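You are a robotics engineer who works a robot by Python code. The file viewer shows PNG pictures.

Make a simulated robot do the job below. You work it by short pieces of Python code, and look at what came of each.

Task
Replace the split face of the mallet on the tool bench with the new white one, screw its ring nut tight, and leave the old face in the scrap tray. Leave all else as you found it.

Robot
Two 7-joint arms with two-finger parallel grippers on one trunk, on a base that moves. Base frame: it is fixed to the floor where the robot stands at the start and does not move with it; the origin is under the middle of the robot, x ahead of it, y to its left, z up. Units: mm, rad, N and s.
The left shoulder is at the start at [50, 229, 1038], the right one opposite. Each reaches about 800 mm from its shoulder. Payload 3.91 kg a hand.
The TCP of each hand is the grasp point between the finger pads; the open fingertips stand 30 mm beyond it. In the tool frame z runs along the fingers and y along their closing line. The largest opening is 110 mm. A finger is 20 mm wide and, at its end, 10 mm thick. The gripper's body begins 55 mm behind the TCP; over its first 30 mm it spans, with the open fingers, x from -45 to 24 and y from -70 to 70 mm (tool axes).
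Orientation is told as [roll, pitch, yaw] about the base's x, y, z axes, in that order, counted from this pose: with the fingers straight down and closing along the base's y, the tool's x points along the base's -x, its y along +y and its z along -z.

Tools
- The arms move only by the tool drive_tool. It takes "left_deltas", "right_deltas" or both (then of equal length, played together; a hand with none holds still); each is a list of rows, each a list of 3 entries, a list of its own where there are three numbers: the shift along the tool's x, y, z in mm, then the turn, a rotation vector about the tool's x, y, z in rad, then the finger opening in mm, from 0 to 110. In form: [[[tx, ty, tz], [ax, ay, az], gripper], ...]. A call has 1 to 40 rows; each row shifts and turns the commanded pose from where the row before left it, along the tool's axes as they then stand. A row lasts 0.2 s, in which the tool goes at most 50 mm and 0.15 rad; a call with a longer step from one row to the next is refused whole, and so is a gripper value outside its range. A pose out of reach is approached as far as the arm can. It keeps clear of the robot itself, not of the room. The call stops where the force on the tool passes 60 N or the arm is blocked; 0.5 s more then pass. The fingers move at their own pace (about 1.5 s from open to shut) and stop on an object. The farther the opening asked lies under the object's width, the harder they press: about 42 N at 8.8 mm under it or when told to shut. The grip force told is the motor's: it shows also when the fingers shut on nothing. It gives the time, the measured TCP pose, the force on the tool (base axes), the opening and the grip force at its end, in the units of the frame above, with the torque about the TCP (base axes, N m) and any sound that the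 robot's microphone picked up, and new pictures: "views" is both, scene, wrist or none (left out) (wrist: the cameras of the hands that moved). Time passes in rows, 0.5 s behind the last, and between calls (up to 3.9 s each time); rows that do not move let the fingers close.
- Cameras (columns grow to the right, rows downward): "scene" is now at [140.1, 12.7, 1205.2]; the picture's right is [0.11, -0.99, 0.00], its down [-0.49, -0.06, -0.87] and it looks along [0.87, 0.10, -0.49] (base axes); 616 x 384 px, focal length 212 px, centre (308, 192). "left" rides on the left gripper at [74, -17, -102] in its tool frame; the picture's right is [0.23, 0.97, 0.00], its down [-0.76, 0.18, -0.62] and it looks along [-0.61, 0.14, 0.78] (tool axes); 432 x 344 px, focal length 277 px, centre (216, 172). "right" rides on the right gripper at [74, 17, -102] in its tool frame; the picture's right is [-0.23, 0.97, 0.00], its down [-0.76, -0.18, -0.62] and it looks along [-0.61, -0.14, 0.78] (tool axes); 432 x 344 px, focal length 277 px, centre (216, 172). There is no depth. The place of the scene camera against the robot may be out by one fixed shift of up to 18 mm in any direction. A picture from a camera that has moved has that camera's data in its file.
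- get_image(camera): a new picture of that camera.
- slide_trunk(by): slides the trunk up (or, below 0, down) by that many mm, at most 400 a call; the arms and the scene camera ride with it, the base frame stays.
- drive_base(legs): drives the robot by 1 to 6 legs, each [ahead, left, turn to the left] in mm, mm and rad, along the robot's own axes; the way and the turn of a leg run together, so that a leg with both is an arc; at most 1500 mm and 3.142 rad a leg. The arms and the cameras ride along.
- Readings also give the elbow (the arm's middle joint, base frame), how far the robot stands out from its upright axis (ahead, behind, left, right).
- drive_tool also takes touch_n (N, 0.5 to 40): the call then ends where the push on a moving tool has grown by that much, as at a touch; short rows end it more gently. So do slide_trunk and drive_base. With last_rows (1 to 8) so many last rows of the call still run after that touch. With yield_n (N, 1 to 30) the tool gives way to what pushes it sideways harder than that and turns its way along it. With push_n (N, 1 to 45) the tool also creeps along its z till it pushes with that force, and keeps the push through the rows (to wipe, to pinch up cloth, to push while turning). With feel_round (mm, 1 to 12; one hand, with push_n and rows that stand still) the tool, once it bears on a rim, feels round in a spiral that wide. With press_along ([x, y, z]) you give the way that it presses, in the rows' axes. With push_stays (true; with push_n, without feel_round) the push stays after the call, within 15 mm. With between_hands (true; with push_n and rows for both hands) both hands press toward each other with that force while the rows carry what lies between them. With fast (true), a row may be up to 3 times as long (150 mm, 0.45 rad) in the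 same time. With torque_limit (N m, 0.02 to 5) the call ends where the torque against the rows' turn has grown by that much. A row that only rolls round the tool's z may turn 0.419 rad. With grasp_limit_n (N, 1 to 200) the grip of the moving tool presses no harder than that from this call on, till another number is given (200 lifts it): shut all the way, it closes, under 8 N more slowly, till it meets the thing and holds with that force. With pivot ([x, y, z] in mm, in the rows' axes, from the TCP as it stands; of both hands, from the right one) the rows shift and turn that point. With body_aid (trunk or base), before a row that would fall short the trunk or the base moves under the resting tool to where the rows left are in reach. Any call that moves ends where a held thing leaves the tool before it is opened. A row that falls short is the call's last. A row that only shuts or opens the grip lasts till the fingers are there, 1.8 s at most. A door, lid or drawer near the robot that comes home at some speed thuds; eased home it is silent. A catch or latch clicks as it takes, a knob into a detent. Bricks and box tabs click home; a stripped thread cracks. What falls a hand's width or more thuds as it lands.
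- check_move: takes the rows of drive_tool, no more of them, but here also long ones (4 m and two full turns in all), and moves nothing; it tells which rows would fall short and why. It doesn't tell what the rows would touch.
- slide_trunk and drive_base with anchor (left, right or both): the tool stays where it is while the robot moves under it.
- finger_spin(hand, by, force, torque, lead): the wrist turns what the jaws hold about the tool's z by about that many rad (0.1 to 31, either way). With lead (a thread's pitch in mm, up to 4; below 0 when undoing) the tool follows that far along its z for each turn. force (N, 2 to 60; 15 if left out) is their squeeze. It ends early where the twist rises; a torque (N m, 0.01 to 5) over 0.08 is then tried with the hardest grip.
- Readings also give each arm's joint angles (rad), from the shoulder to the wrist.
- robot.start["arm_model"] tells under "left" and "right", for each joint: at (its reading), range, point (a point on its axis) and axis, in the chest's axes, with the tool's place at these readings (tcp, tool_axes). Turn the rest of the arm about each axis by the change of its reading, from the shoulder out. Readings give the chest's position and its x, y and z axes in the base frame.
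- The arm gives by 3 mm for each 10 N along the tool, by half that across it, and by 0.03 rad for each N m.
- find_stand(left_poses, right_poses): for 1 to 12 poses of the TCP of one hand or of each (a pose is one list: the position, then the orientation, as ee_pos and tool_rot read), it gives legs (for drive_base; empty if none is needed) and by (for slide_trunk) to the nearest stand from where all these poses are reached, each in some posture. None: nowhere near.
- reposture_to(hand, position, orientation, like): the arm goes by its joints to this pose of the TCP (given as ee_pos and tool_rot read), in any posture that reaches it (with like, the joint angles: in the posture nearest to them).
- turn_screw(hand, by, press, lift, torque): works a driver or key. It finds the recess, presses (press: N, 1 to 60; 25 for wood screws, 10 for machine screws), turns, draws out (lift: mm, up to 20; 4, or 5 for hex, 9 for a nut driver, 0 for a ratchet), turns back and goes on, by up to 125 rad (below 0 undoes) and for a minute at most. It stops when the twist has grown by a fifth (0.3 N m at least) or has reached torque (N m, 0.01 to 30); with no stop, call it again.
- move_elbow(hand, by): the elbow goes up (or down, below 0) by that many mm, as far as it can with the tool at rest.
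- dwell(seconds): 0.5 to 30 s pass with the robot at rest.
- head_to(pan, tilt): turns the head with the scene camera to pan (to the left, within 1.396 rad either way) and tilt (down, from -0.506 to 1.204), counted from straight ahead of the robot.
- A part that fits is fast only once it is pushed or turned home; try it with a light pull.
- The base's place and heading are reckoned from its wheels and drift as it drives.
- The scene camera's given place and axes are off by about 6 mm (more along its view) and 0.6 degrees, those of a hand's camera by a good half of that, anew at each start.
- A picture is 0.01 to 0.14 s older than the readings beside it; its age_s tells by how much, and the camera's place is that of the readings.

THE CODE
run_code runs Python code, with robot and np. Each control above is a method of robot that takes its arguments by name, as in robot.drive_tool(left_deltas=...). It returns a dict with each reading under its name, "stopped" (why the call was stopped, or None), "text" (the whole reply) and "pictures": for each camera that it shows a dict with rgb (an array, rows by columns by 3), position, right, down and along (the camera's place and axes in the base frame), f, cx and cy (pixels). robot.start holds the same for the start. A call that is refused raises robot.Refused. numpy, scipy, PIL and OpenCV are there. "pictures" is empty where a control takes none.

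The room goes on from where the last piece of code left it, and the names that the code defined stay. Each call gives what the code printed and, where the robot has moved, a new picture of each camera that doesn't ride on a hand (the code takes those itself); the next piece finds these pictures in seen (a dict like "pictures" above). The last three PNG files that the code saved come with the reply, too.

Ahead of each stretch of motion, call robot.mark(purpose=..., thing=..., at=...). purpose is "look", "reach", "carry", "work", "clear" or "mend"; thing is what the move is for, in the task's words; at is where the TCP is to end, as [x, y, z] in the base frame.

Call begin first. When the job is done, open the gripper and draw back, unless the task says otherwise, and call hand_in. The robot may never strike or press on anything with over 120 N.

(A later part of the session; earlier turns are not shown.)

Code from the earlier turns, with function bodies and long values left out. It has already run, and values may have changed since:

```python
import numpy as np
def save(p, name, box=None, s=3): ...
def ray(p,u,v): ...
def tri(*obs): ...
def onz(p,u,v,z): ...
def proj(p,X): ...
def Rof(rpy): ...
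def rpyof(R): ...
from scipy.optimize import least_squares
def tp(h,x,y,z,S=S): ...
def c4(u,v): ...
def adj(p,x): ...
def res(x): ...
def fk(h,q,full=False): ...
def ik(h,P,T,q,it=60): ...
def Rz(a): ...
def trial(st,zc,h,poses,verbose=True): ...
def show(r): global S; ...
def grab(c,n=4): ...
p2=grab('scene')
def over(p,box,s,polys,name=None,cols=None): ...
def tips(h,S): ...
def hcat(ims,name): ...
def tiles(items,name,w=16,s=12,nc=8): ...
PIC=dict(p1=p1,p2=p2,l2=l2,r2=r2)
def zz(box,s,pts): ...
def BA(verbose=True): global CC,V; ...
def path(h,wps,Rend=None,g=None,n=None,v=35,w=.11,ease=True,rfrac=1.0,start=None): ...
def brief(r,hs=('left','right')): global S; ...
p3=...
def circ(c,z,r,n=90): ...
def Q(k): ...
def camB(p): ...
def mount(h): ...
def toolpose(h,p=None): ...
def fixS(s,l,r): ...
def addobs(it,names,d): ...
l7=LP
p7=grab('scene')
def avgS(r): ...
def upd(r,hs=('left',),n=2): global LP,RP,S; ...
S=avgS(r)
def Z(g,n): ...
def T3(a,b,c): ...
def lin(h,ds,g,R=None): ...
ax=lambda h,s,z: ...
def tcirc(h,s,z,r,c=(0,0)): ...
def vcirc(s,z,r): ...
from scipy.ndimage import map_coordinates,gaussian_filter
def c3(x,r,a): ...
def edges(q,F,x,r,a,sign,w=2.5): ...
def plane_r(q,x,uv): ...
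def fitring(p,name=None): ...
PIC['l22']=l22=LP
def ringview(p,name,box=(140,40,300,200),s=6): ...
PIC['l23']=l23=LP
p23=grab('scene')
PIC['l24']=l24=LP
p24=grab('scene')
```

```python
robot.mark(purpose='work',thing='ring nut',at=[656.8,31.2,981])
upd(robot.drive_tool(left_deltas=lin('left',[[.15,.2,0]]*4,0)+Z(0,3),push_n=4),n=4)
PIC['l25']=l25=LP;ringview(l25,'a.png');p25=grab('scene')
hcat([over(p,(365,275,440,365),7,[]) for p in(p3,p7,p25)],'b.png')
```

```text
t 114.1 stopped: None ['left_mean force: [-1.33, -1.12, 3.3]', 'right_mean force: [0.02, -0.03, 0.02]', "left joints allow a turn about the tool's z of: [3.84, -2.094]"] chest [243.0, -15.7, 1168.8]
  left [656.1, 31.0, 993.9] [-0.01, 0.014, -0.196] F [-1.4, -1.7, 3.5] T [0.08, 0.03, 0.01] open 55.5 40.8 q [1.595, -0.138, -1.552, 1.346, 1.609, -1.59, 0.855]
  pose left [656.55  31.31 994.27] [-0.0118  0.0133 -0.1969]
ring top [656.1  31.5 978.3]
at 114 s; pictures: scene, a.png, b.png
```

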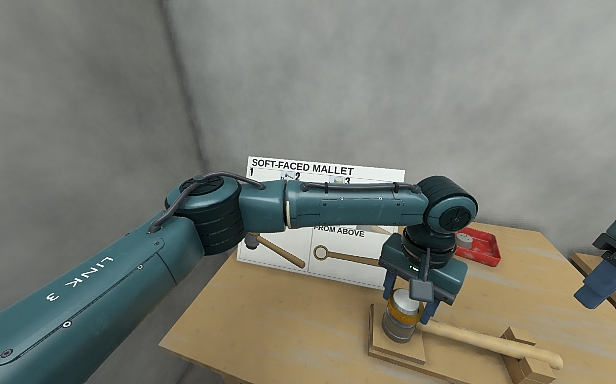

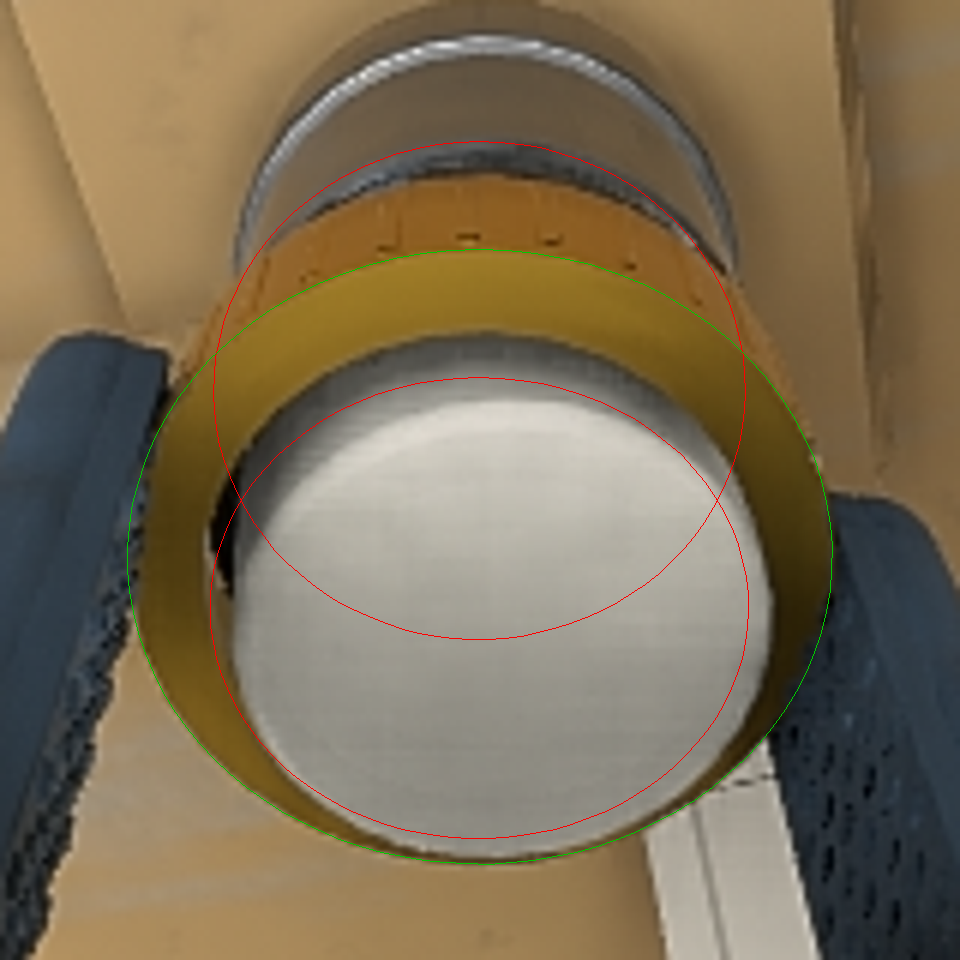

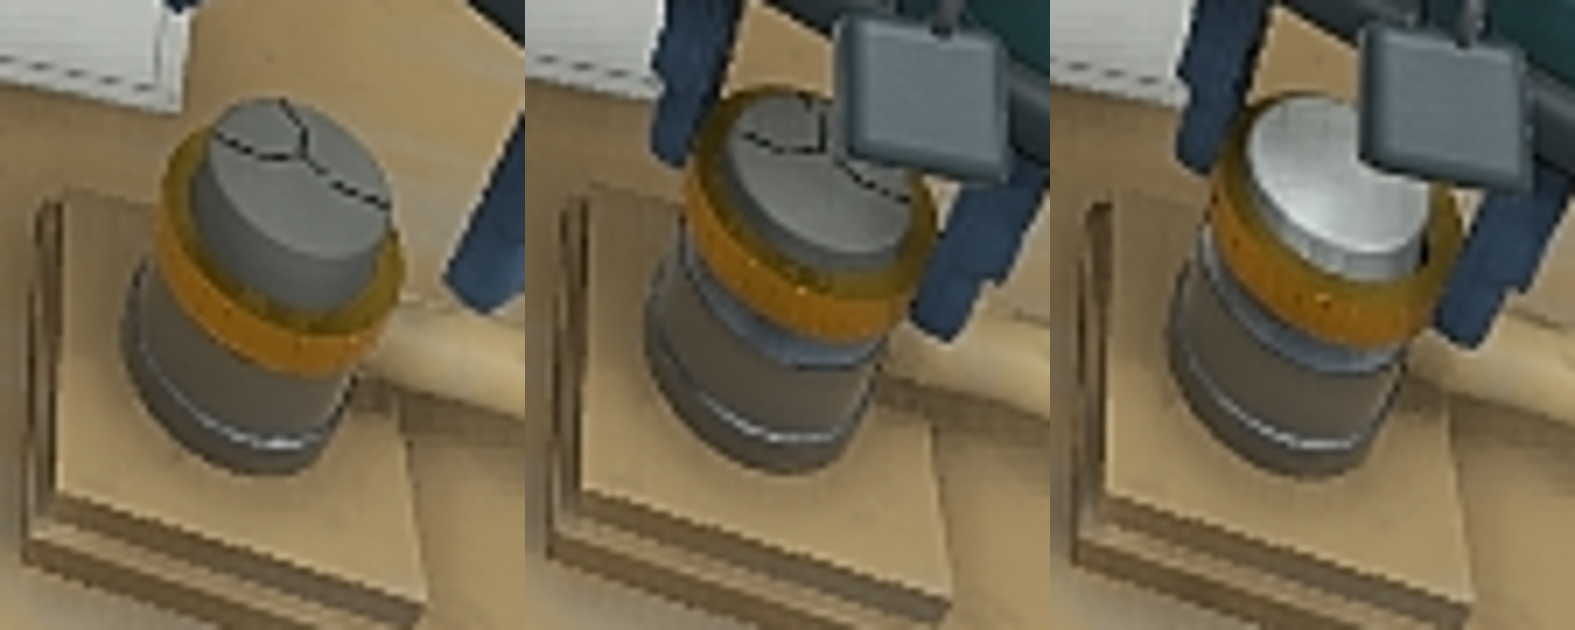

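```python
robot.mark(purpose='mend',thing='ring nut',at=[656.8,31.2,996])
upd(robot.drive_tool(left_deltas=lin('left',[[0,0,3]],0)),n=4)
PIC['l26']=l26=LP;ringview(l26,'a.png')
def fitface(p,z=None):
    q=adj(p,CC[1]);s=p['S'];I=p['rgb'].astype(float);c=tp('left',0.7,-.1,16.4,s);y=s['left_tool_rot'][2]+.23
    F=gaussian_filter(I[...,2],.6);x=np.r_[c[:2],983.6,0,0]
    for w in(3,1.2,.8):
        e=edges(q,F,x,21.2,y+np.r_[np.linspace(-1.5,1.5,40)],-1,w)
        so=least_squares(lambda v:np.r_[plane_r(q,np.r_[v,0,0],e)-21.2,(v[2]-983.6)*.1],x[:3],loss='soft_l1',f_scale=.1);x=np.r_[so.x,0,0]
    print('face - ring',(x[:3]-c).round(2),'z',x[2].round(1),np.abs(so.fun).mean().round(3));return x[:3]-c
for p in(l7,l22,l23,l24,l25,l26):fitface(p)
```

```text
t 114.7 stopped: None ["left joints allow a turn about the tool's z of: [3.84, -2.094]"] chest [243.3, -15.5, 1168.7]
  left [657.7, 31.5, 994.8] [-0.014, 0.013, -0.195] F [-0.6, 0.1, -0.9] T [-0.01, -0.01, -0.01] open 55.5 40.9 q [1.595, -0.136, -1.55, 1.346, 1.609, -1.592, 0.853]
  pose left [657.61  31.69 994.96] [-0.0135  0.0138 -0.1952]
ring top [656.5  31.7 978.7]
face - ring [1.45 0.36 5.16] z 982.6 0.148
face - ring [ 0.51  0.58 -7.97] z 982.3 0.205
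face - ring [ 0.34 -1.4   5.31] z 983.2 0.053
face - ring [1.23 0.91 5.56] z 983.4 0.064
face - ring [0.97 1.44 6.88] z 985.1 0.116
face - ring [-0.04  0.24  5.37] z 984.1 0.067
at 115 s; pictures: scene, a.png
```

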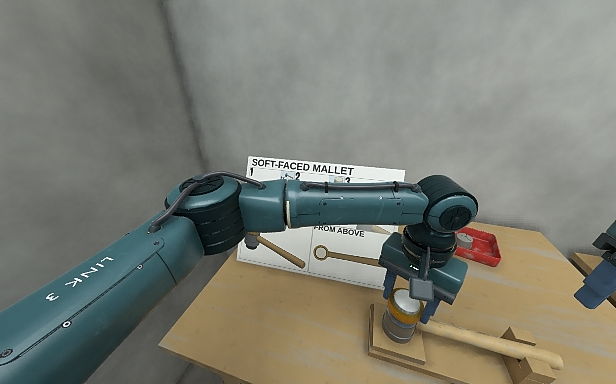

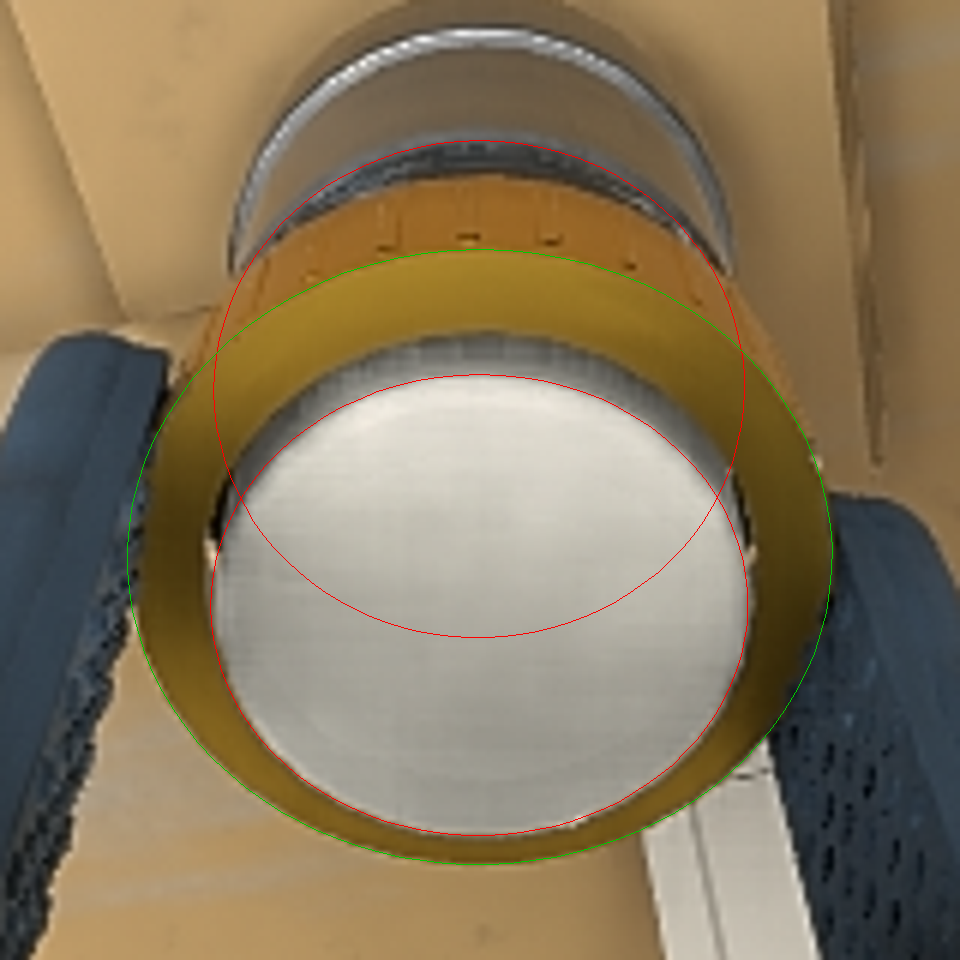

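```python
robot.mark(purpose='carry',thing='ring nut',at=[657.4,31.6,989])
upd(robot.drive_tool(left_deltas=lin('left',[[0,0,-1.5]]*9,0),touch_n=4),n=4)
PIC['l27']=l27=LP;ringview(l27,'a.png');fitface(l27)
```

```text
t 116.9 stopped: stopped in row 8 (left hand): the force on the tool changed by as much as was asked; the commanded pose now lies on the row's line, as far along as the tool got ["left joints allow a turn about the tool's z of: [3.84, -2.094]", "stopped in row 8 (left hand): the force on the tool changed by as much as was asked; the commanded pose now lies on the row's line, as far along as the tool got"] chest [243.3, -15.5, 1168.7]
  left [656.9, 32.7, 986.9] [-0.014, 0.013, -0.195] F [-0.3, 0.1, 2.0] T [-0.04, 0.0, 0.01] open 55.5 40.4 q [1.583, -0.133, -1.557, 1.353, 1.599, -1.583, 0.855]
  pose left [656.51  32.65 986.79] [-0.0139  0.0133 -0.1958]
ring top [655.1  32.5 970.3]
face - ring [ 0.26  0.21 12.19] z 982.5 0.22
at 117 s; pictures: scene, a.png
```

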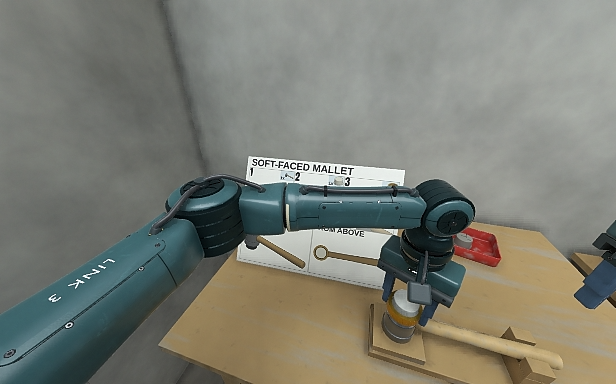

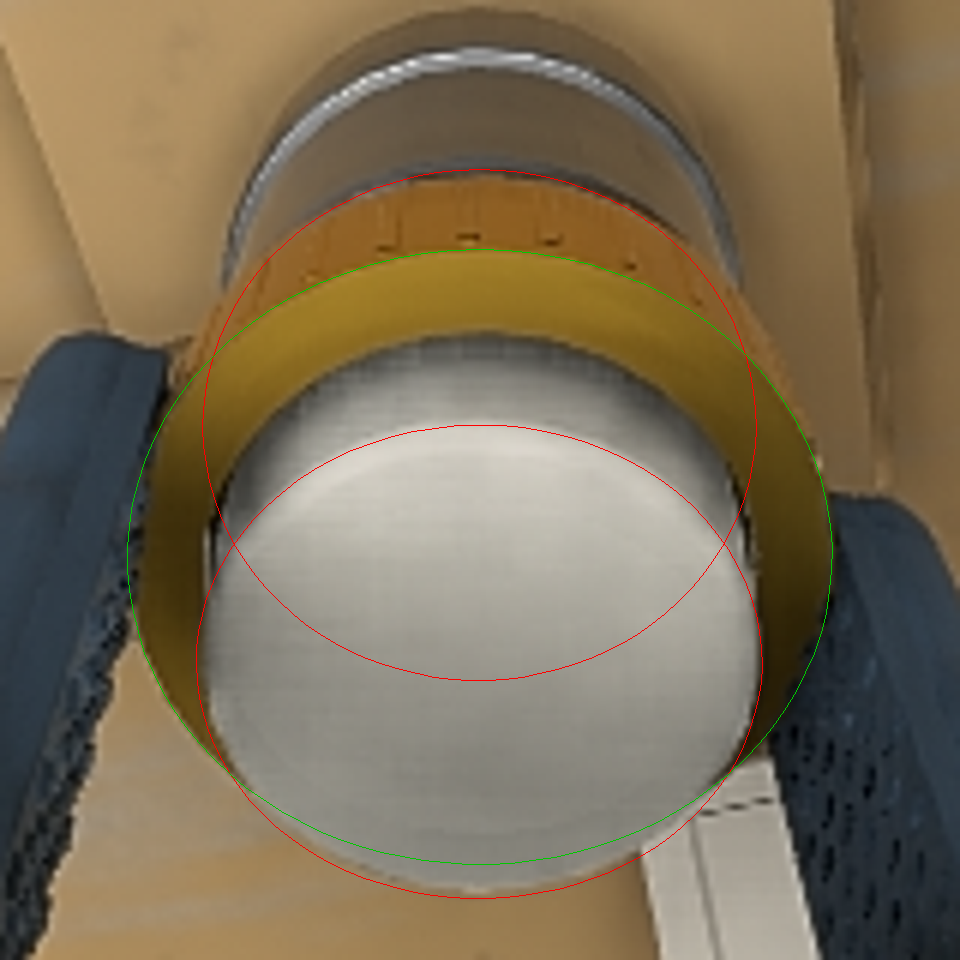

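```python
print('card top right',tri((Q('p1'),1047/2.5,285/2.5),(Q('p11'),405.3,169)))
RL=Rof(S['left_tool_rot']);axv=RL.T@np.array([0,0,-1.]);print(axv)
robot.mark(purpose='work',thing='ring nut',at=[656,32,980])
rows=[[[0,0,0],(axv*a).tolist(),0] for a in [.06,.11]+[.145]*16]
upd(robot.drive_tool(left_deltas=rows,push_n=4,torque_limit=.35,pivot=[.7,-.1,16.4]),n=4)
PIC['l28']=l28=LP;ringview(l28,'a.png');fitface(l28)
```

```text
card top right (array([ 907.1,  109.5, 1121.5]), [0.0, 0.0])
[-0.01326098  0.01390243  0.99981542]
t 120.9 stopped: None ["left joints allow a turn about the tool's z of: [1.396, -4.538]"] chest [243.2, -15.5, 1168.7]
  left [656.9, 31.1, 986.4] [-0.017, 0.012, -2.686] F [0.2, 0.1, 2.5] T [-0.03, 0.02, 0.07] open 55.5 41.1 q [1.546, -0.145, -1.52, 1.36, 1.522, -1.635, -1.616]
  pose left [656.92  31.21 986.89] [-0.0169  0.0125 -2.6867]
ring top [657.6  32.1 971. ]
face - ring [-1.89 -1.83  9.89] z 980.9 0.171
at 121 s; pictures: scene, a.png
```

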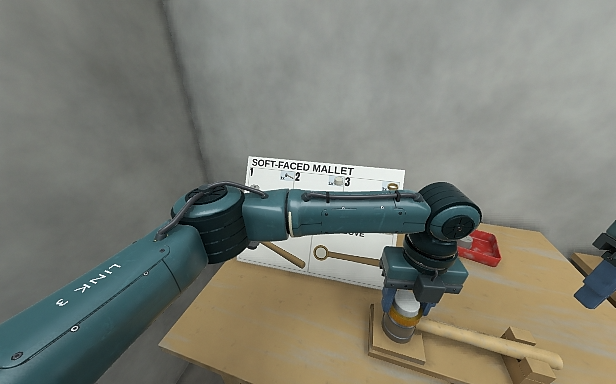

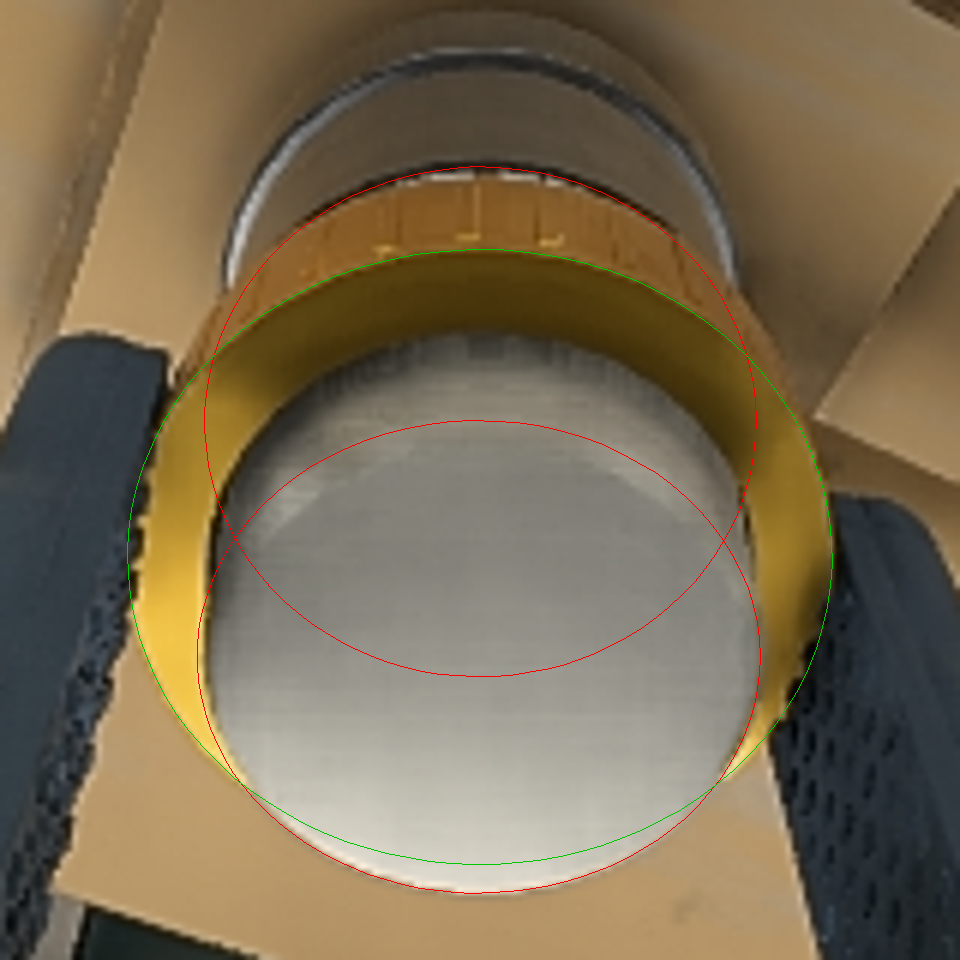

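```python
y0=S['left_tool_rot'][2]
rows=Z(66,1)+path('left',[[656.7,31.8,986.6]],Rof([0,0,y0+.12]),66,n=1)+[[[0,0,0],[0,0,-a],66] for a in(.3,.41,.41,.41,.41,.3,.14)]
upd(robot.drive_tool(left_deltas=rows),n=4)
l29=LP
over(adj(LP,CC[1]),(130,40,310,200),6,[tcirc('left',LP['S'],S['left_ee_pos'][2]-970,28.8),tcirc('left',LP['S'],S['left_ee_pos'][2]-983.3,21.3)],'a.png')
```

```text
t 123.3 stopped: None ["left joints allow a turn about the tool's z of: [3.84, -2.094]"] chest [241.7, -16.2, 1168.8]
  left [656.9, 31.9, 985.0] [0.004, -0.003, -0.184] F [-1.3, 0.2, -0.1] T [0.02, -0.02, -0.02] open 66.8 0.2 q [1.511, -0.138, -1.482, 1.367, 1.487, -1.655, 0.881]
  pose left [656.55  31.74 985.29] [ 0.004  -0.003  -0.1849]
at 123 s; pictures: scene, a.png
```

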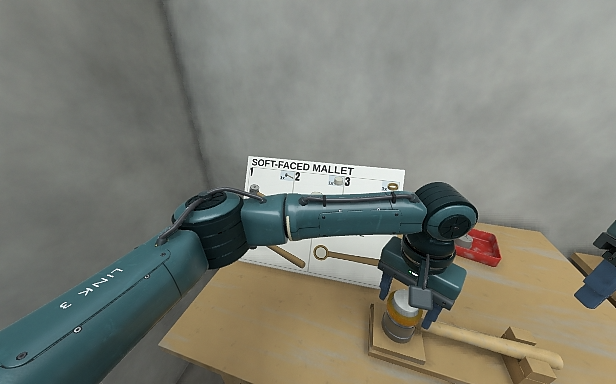

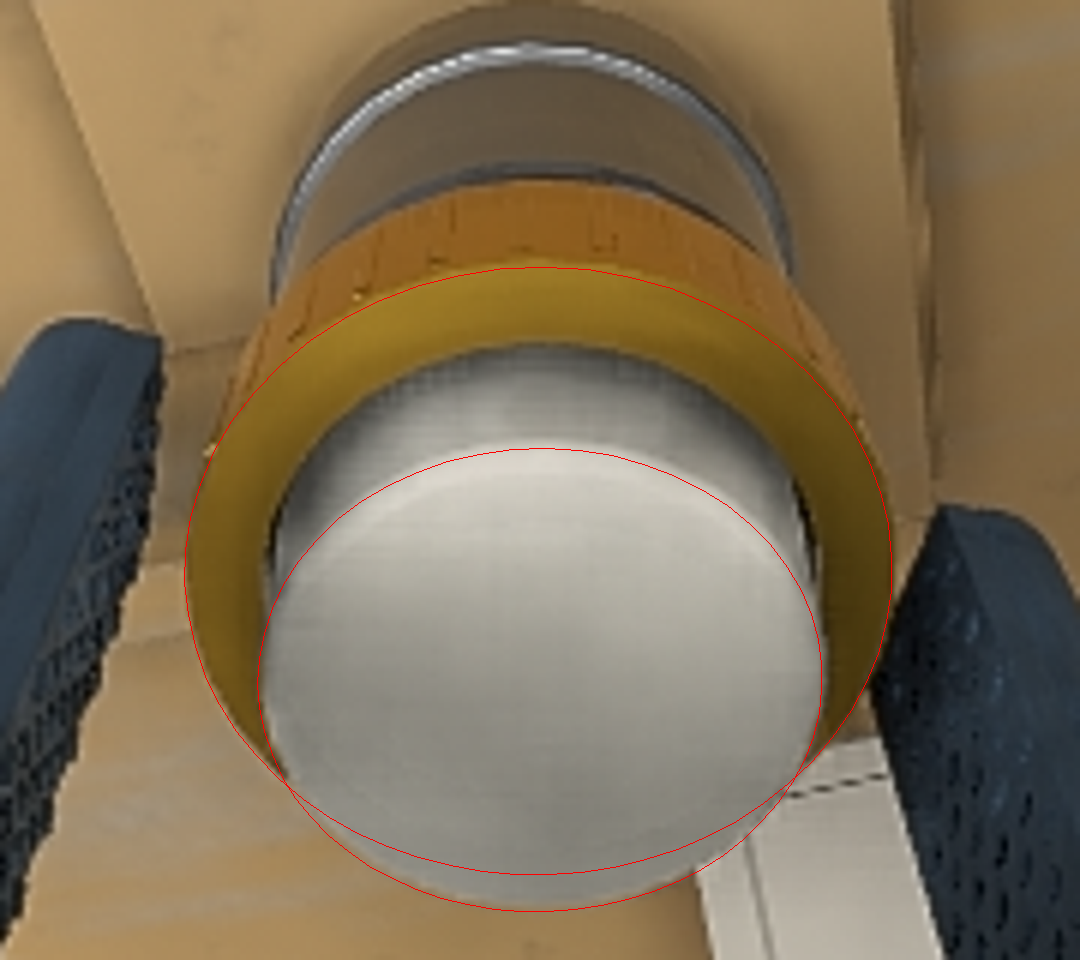

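```python
r=robot.finger_spin(hand='left',by=28,force=20,lead=2.0,torque=1.0)
upd(r,n=4);PIC['l30']=l30=LP;p30=grab('scene')
over(adj(LP,CC[1]),(130,40,310,210),6,[tcirc('left',LP['S'],S['left_ee_pos'][2]-964,28.8),tcirc('left',LP['S'],S['left_ee_pos'][2]-983.3,21.3)],'a.png')
hcat([over(p,(350,260,580,384),4,[]) for p in(p3,p30)],'b.png')
```

```text
t 180.2 stopped: the twist at the wrist rose to the torque asked for ['left_mean force: [0.05, 0.11, -0.32]', 'right_mean force: [0.13, 0.1, -0.04]', 'fingers rolled: 22.881', 'strokes: 10'] chest [241.7, -16.2, 1168.4]
  left [659.0, 30.9, 978.9] [0.005, -0.008, -1.085] F [1.0, -0.1, -0.3] T [-0.02, 0.03, -0.01] open 71.8 0.0 q [1.178, -0.222, -1.122, 1.365, 1.04, -1.963, -0.129]
  pose left [658.57  31.08 979.88] [ 0.0046 -0.0073 -1.0849]
at 180 s; pictures: scene, a.png, b.png
```

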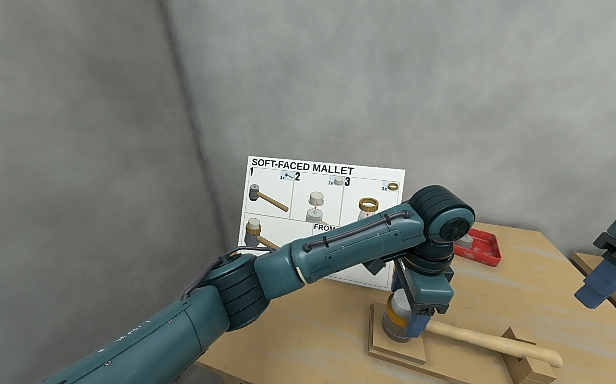

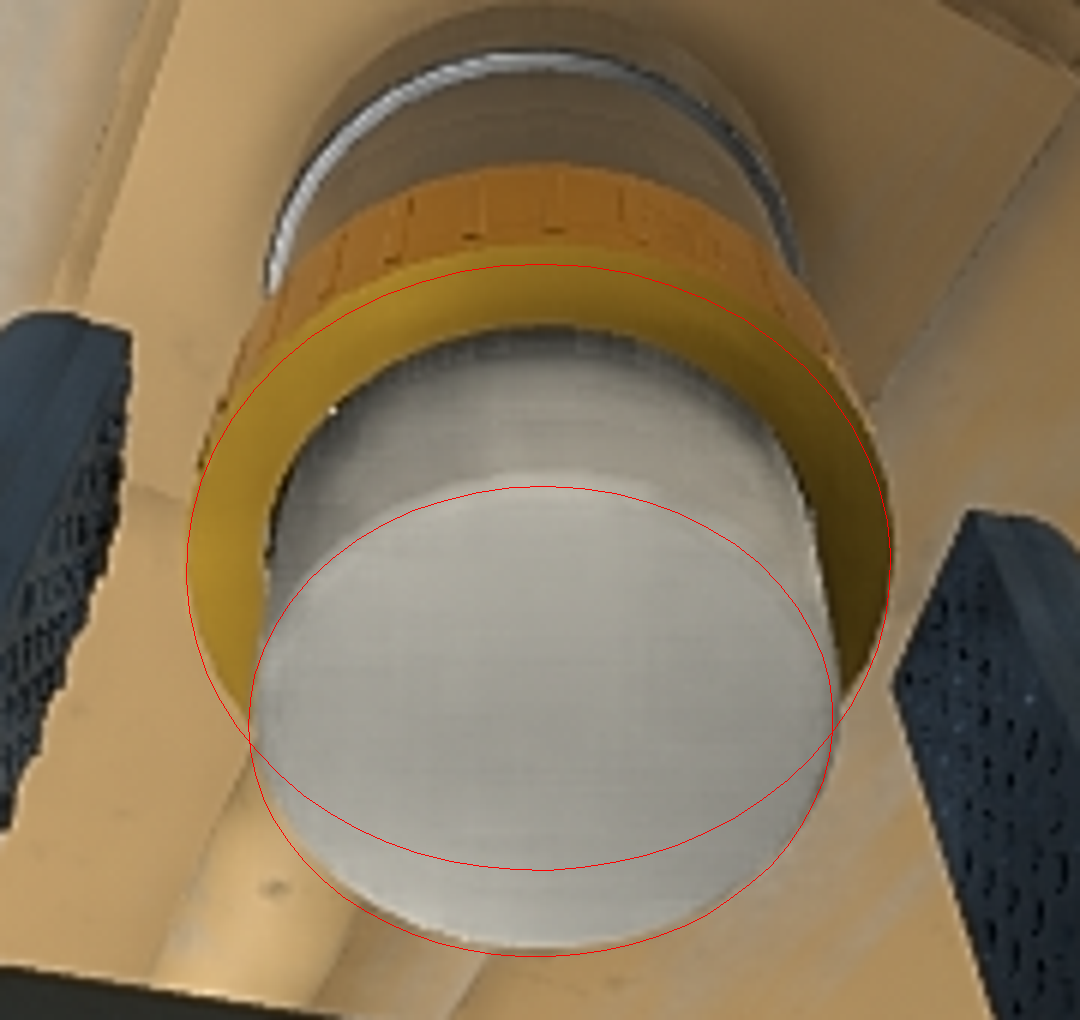

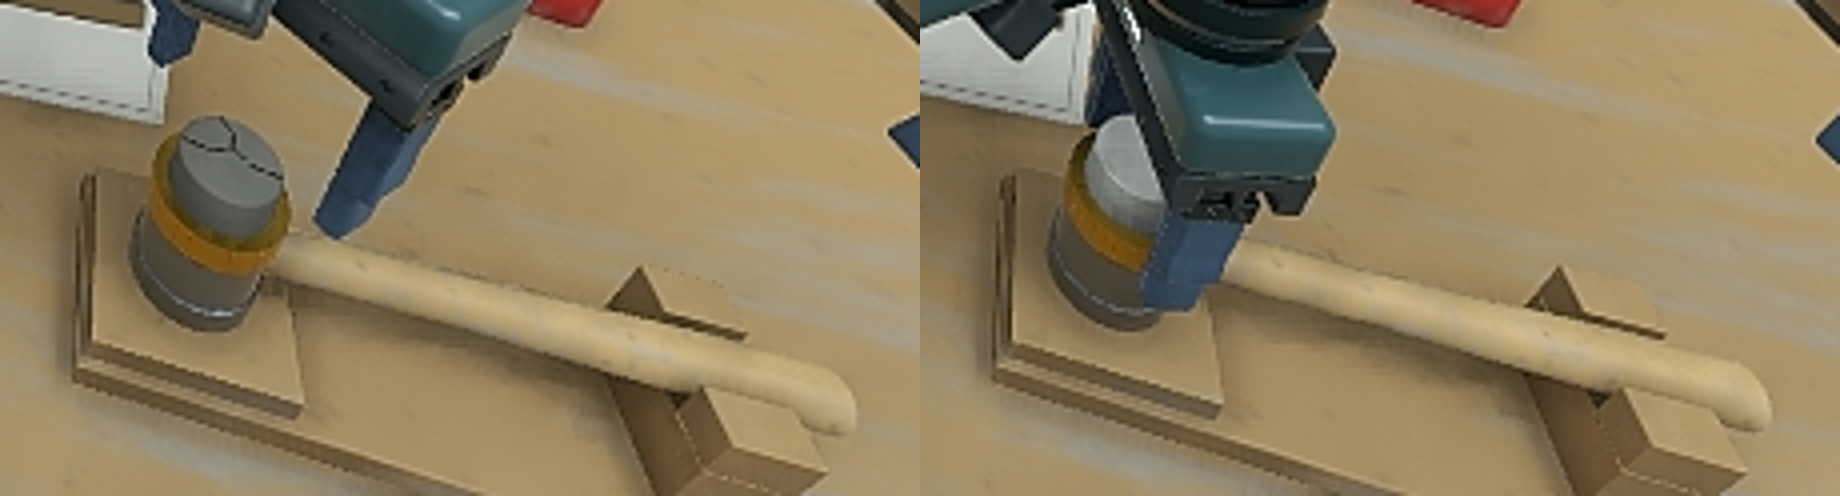

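```python
upd(robot.drive_tool(left_deltas=[[[.7,.2,.3],[0,0,0],64]]+Z(0,1)),n=4);l31=LP
upd(robot.drive_tool(left_deltas=[[[0,0,0],[0,0,.01],0]]*22,torque_limit=1.1),n=4);l32=LP
hcat([over(p,(110,0,330,210),4,[]) for p in(l31,l32)],'a.png')
```

```text
t 181.8 stopped: None ["left joints allow a turn about the tool's z of: [2.967, -3.142]"] chest [241.6, -16.2, 1169.1]
  left [657.0, 31.9, 980.6] [0.007, -0.008, -1.085] F [-0.1, -0.2, 0.3] T [0.04, -0.06, 0.01] open 55.5 41.4 q [1.194, -0.211, -1.145, 1.37, 1.068, -1.946, -0.119]
  pose left [657.08  32.11 979.87] [ 0.0067 -0.0082 -1.0847]
t 183.6 stopped: stopped in row 6 (left hand): the torque grew by the amount asked; the commanded pose is now the measured one ["left joints allow a turn about the tool's z of: [2.967, -3.142]", 'stopped in row 6 (left hand): the torque grew by the amount asked; the commanded pose is now the measured one'] chest [241.6, -16.2, 1168.3]
  left [657.2, 32.0, 980.7] [0.002, -0.008, -1.095] F [0.1, 0.4, 0.0] T [0.01, -0.06, 0.08] open 55.5 41.3 q [1.304, -0.169, -1.265, 1.368, 1.225, -1.84, -0.079]
  pose left [657.58  32.26 980.99] [ 0.003  -0.0074 -1.095 ]
at 184 s; pictures: scene, a.png
```

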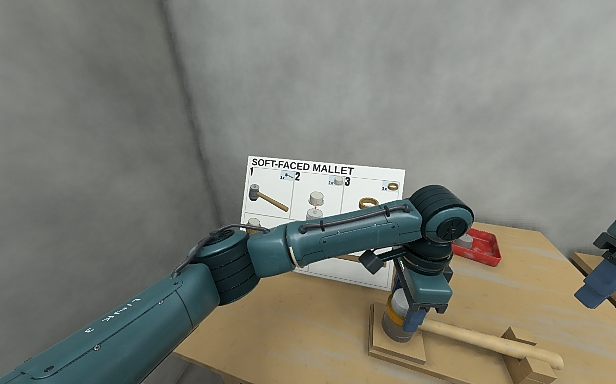

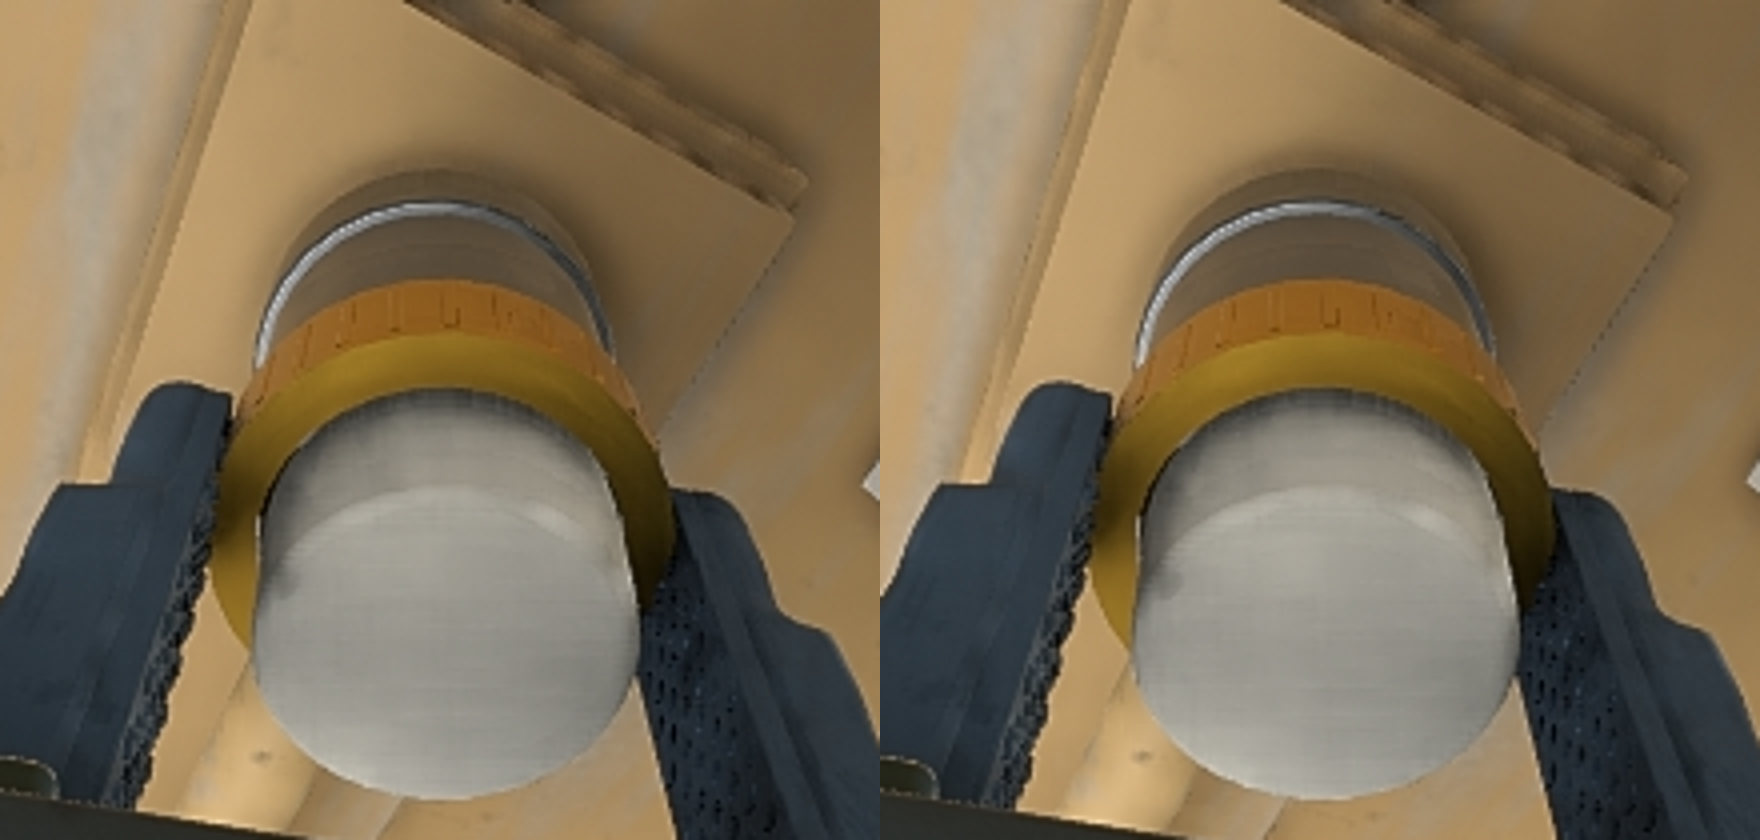

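```python
rows=Z(76,1)+path('left',[[656,34,1035],[610,130,1085],[500,290,1100]],Rof([0,0,-.2]),100,v=36)
c=robot.check_move(left_deltas=rows)['text'];print(c)
if c.startswith('every'):
    robot.mark(purpose='clear',thing='ring nut',at=[500,290,1100])
    upd(robot.drive_tool(left_deltas=rows),('left','right'))
    p33=grab('scene')
    hcat([over(p,(350,200,580,384),4,[]) for p in(p2,p33)],'a.png')
    hcat([over(p,(365,275,440,365),9,[]) for p in(p3,p33)],'b.png')
```

```text
every row is in reach
t 187.0 stopped: None ["left joints allow a turn about the tool's z of: [3.665, -2.443]"] chest [242.1, -15.9, 1166.7]
  left [501.3, 290.5, 1099.5] [-0.005, -0.003, -0.196] F [-0.2, 0.3, -0.6] T [-0.01, 0.04, -0.02] open 99.8 0.2 q [1.773, 0.84, -1.374, 2.093, 1.869, -1.794, 0.67]
  right [737.0, -205.3, 1085.0] [0.002, -0.005, 0.455] F [-1.3, 0.2, -0.2] T [-0.02, 0.0, -0.01] open 61.8 0.1 q [1.688, 1.382, -1.339, 1.976, -1.41, 1.873, -2.543]
  pose left [ 500.48  289.61 1100.56] [-0.0047 -0.0035 -0.1968]
  pose right [ 737.71 -204.25 1085.04] [ 0.0027 -0.0047  0.4551]
at 187 s; pictures: scene, a.png, b.png
```

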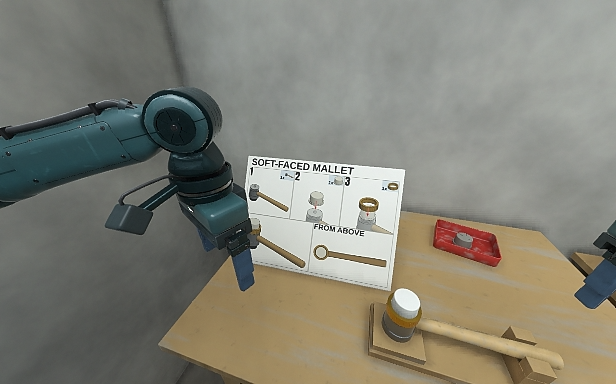

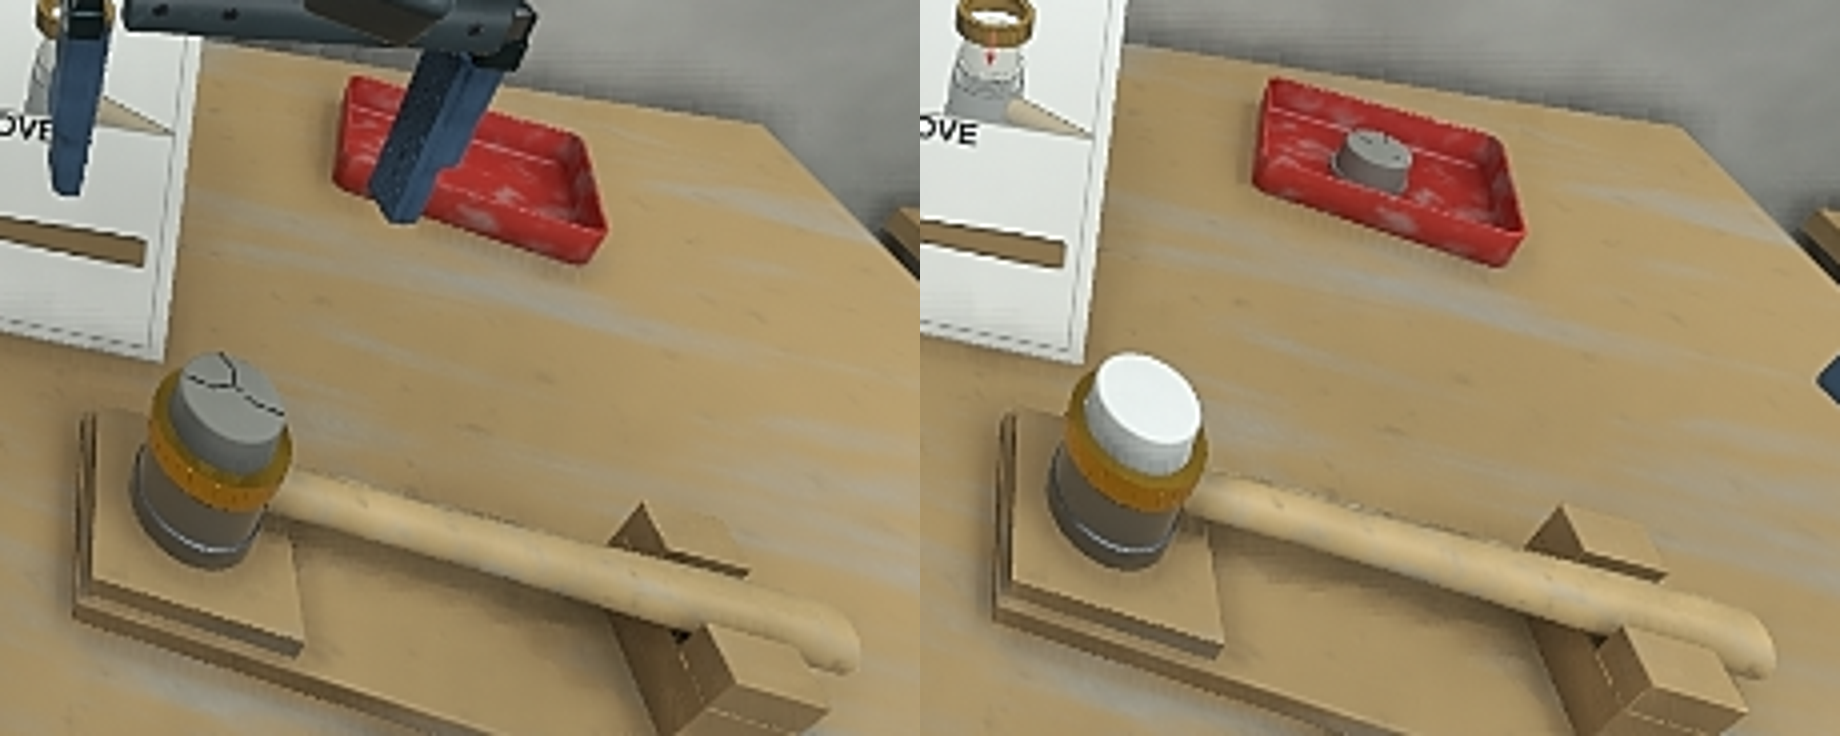

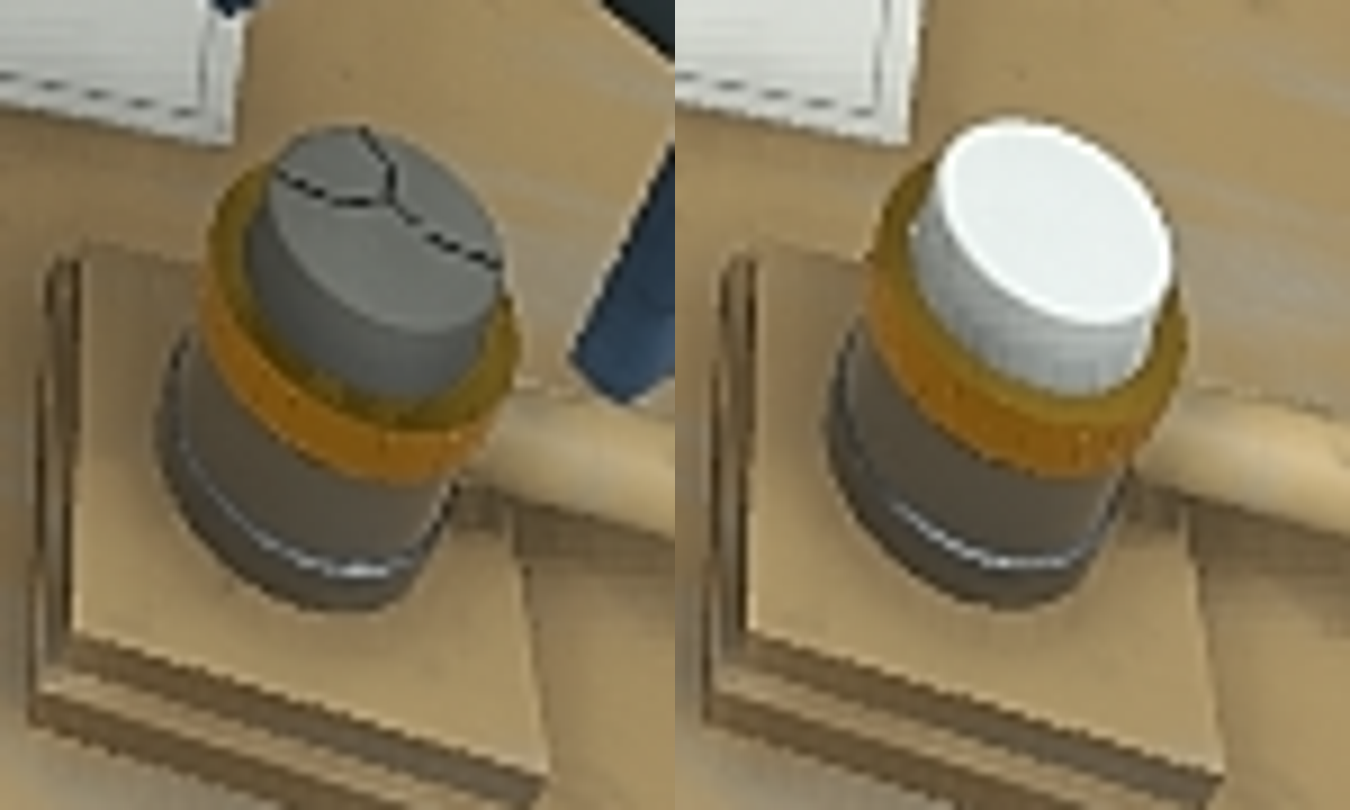

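Request:
hand_in()

```text
Handed in.
```

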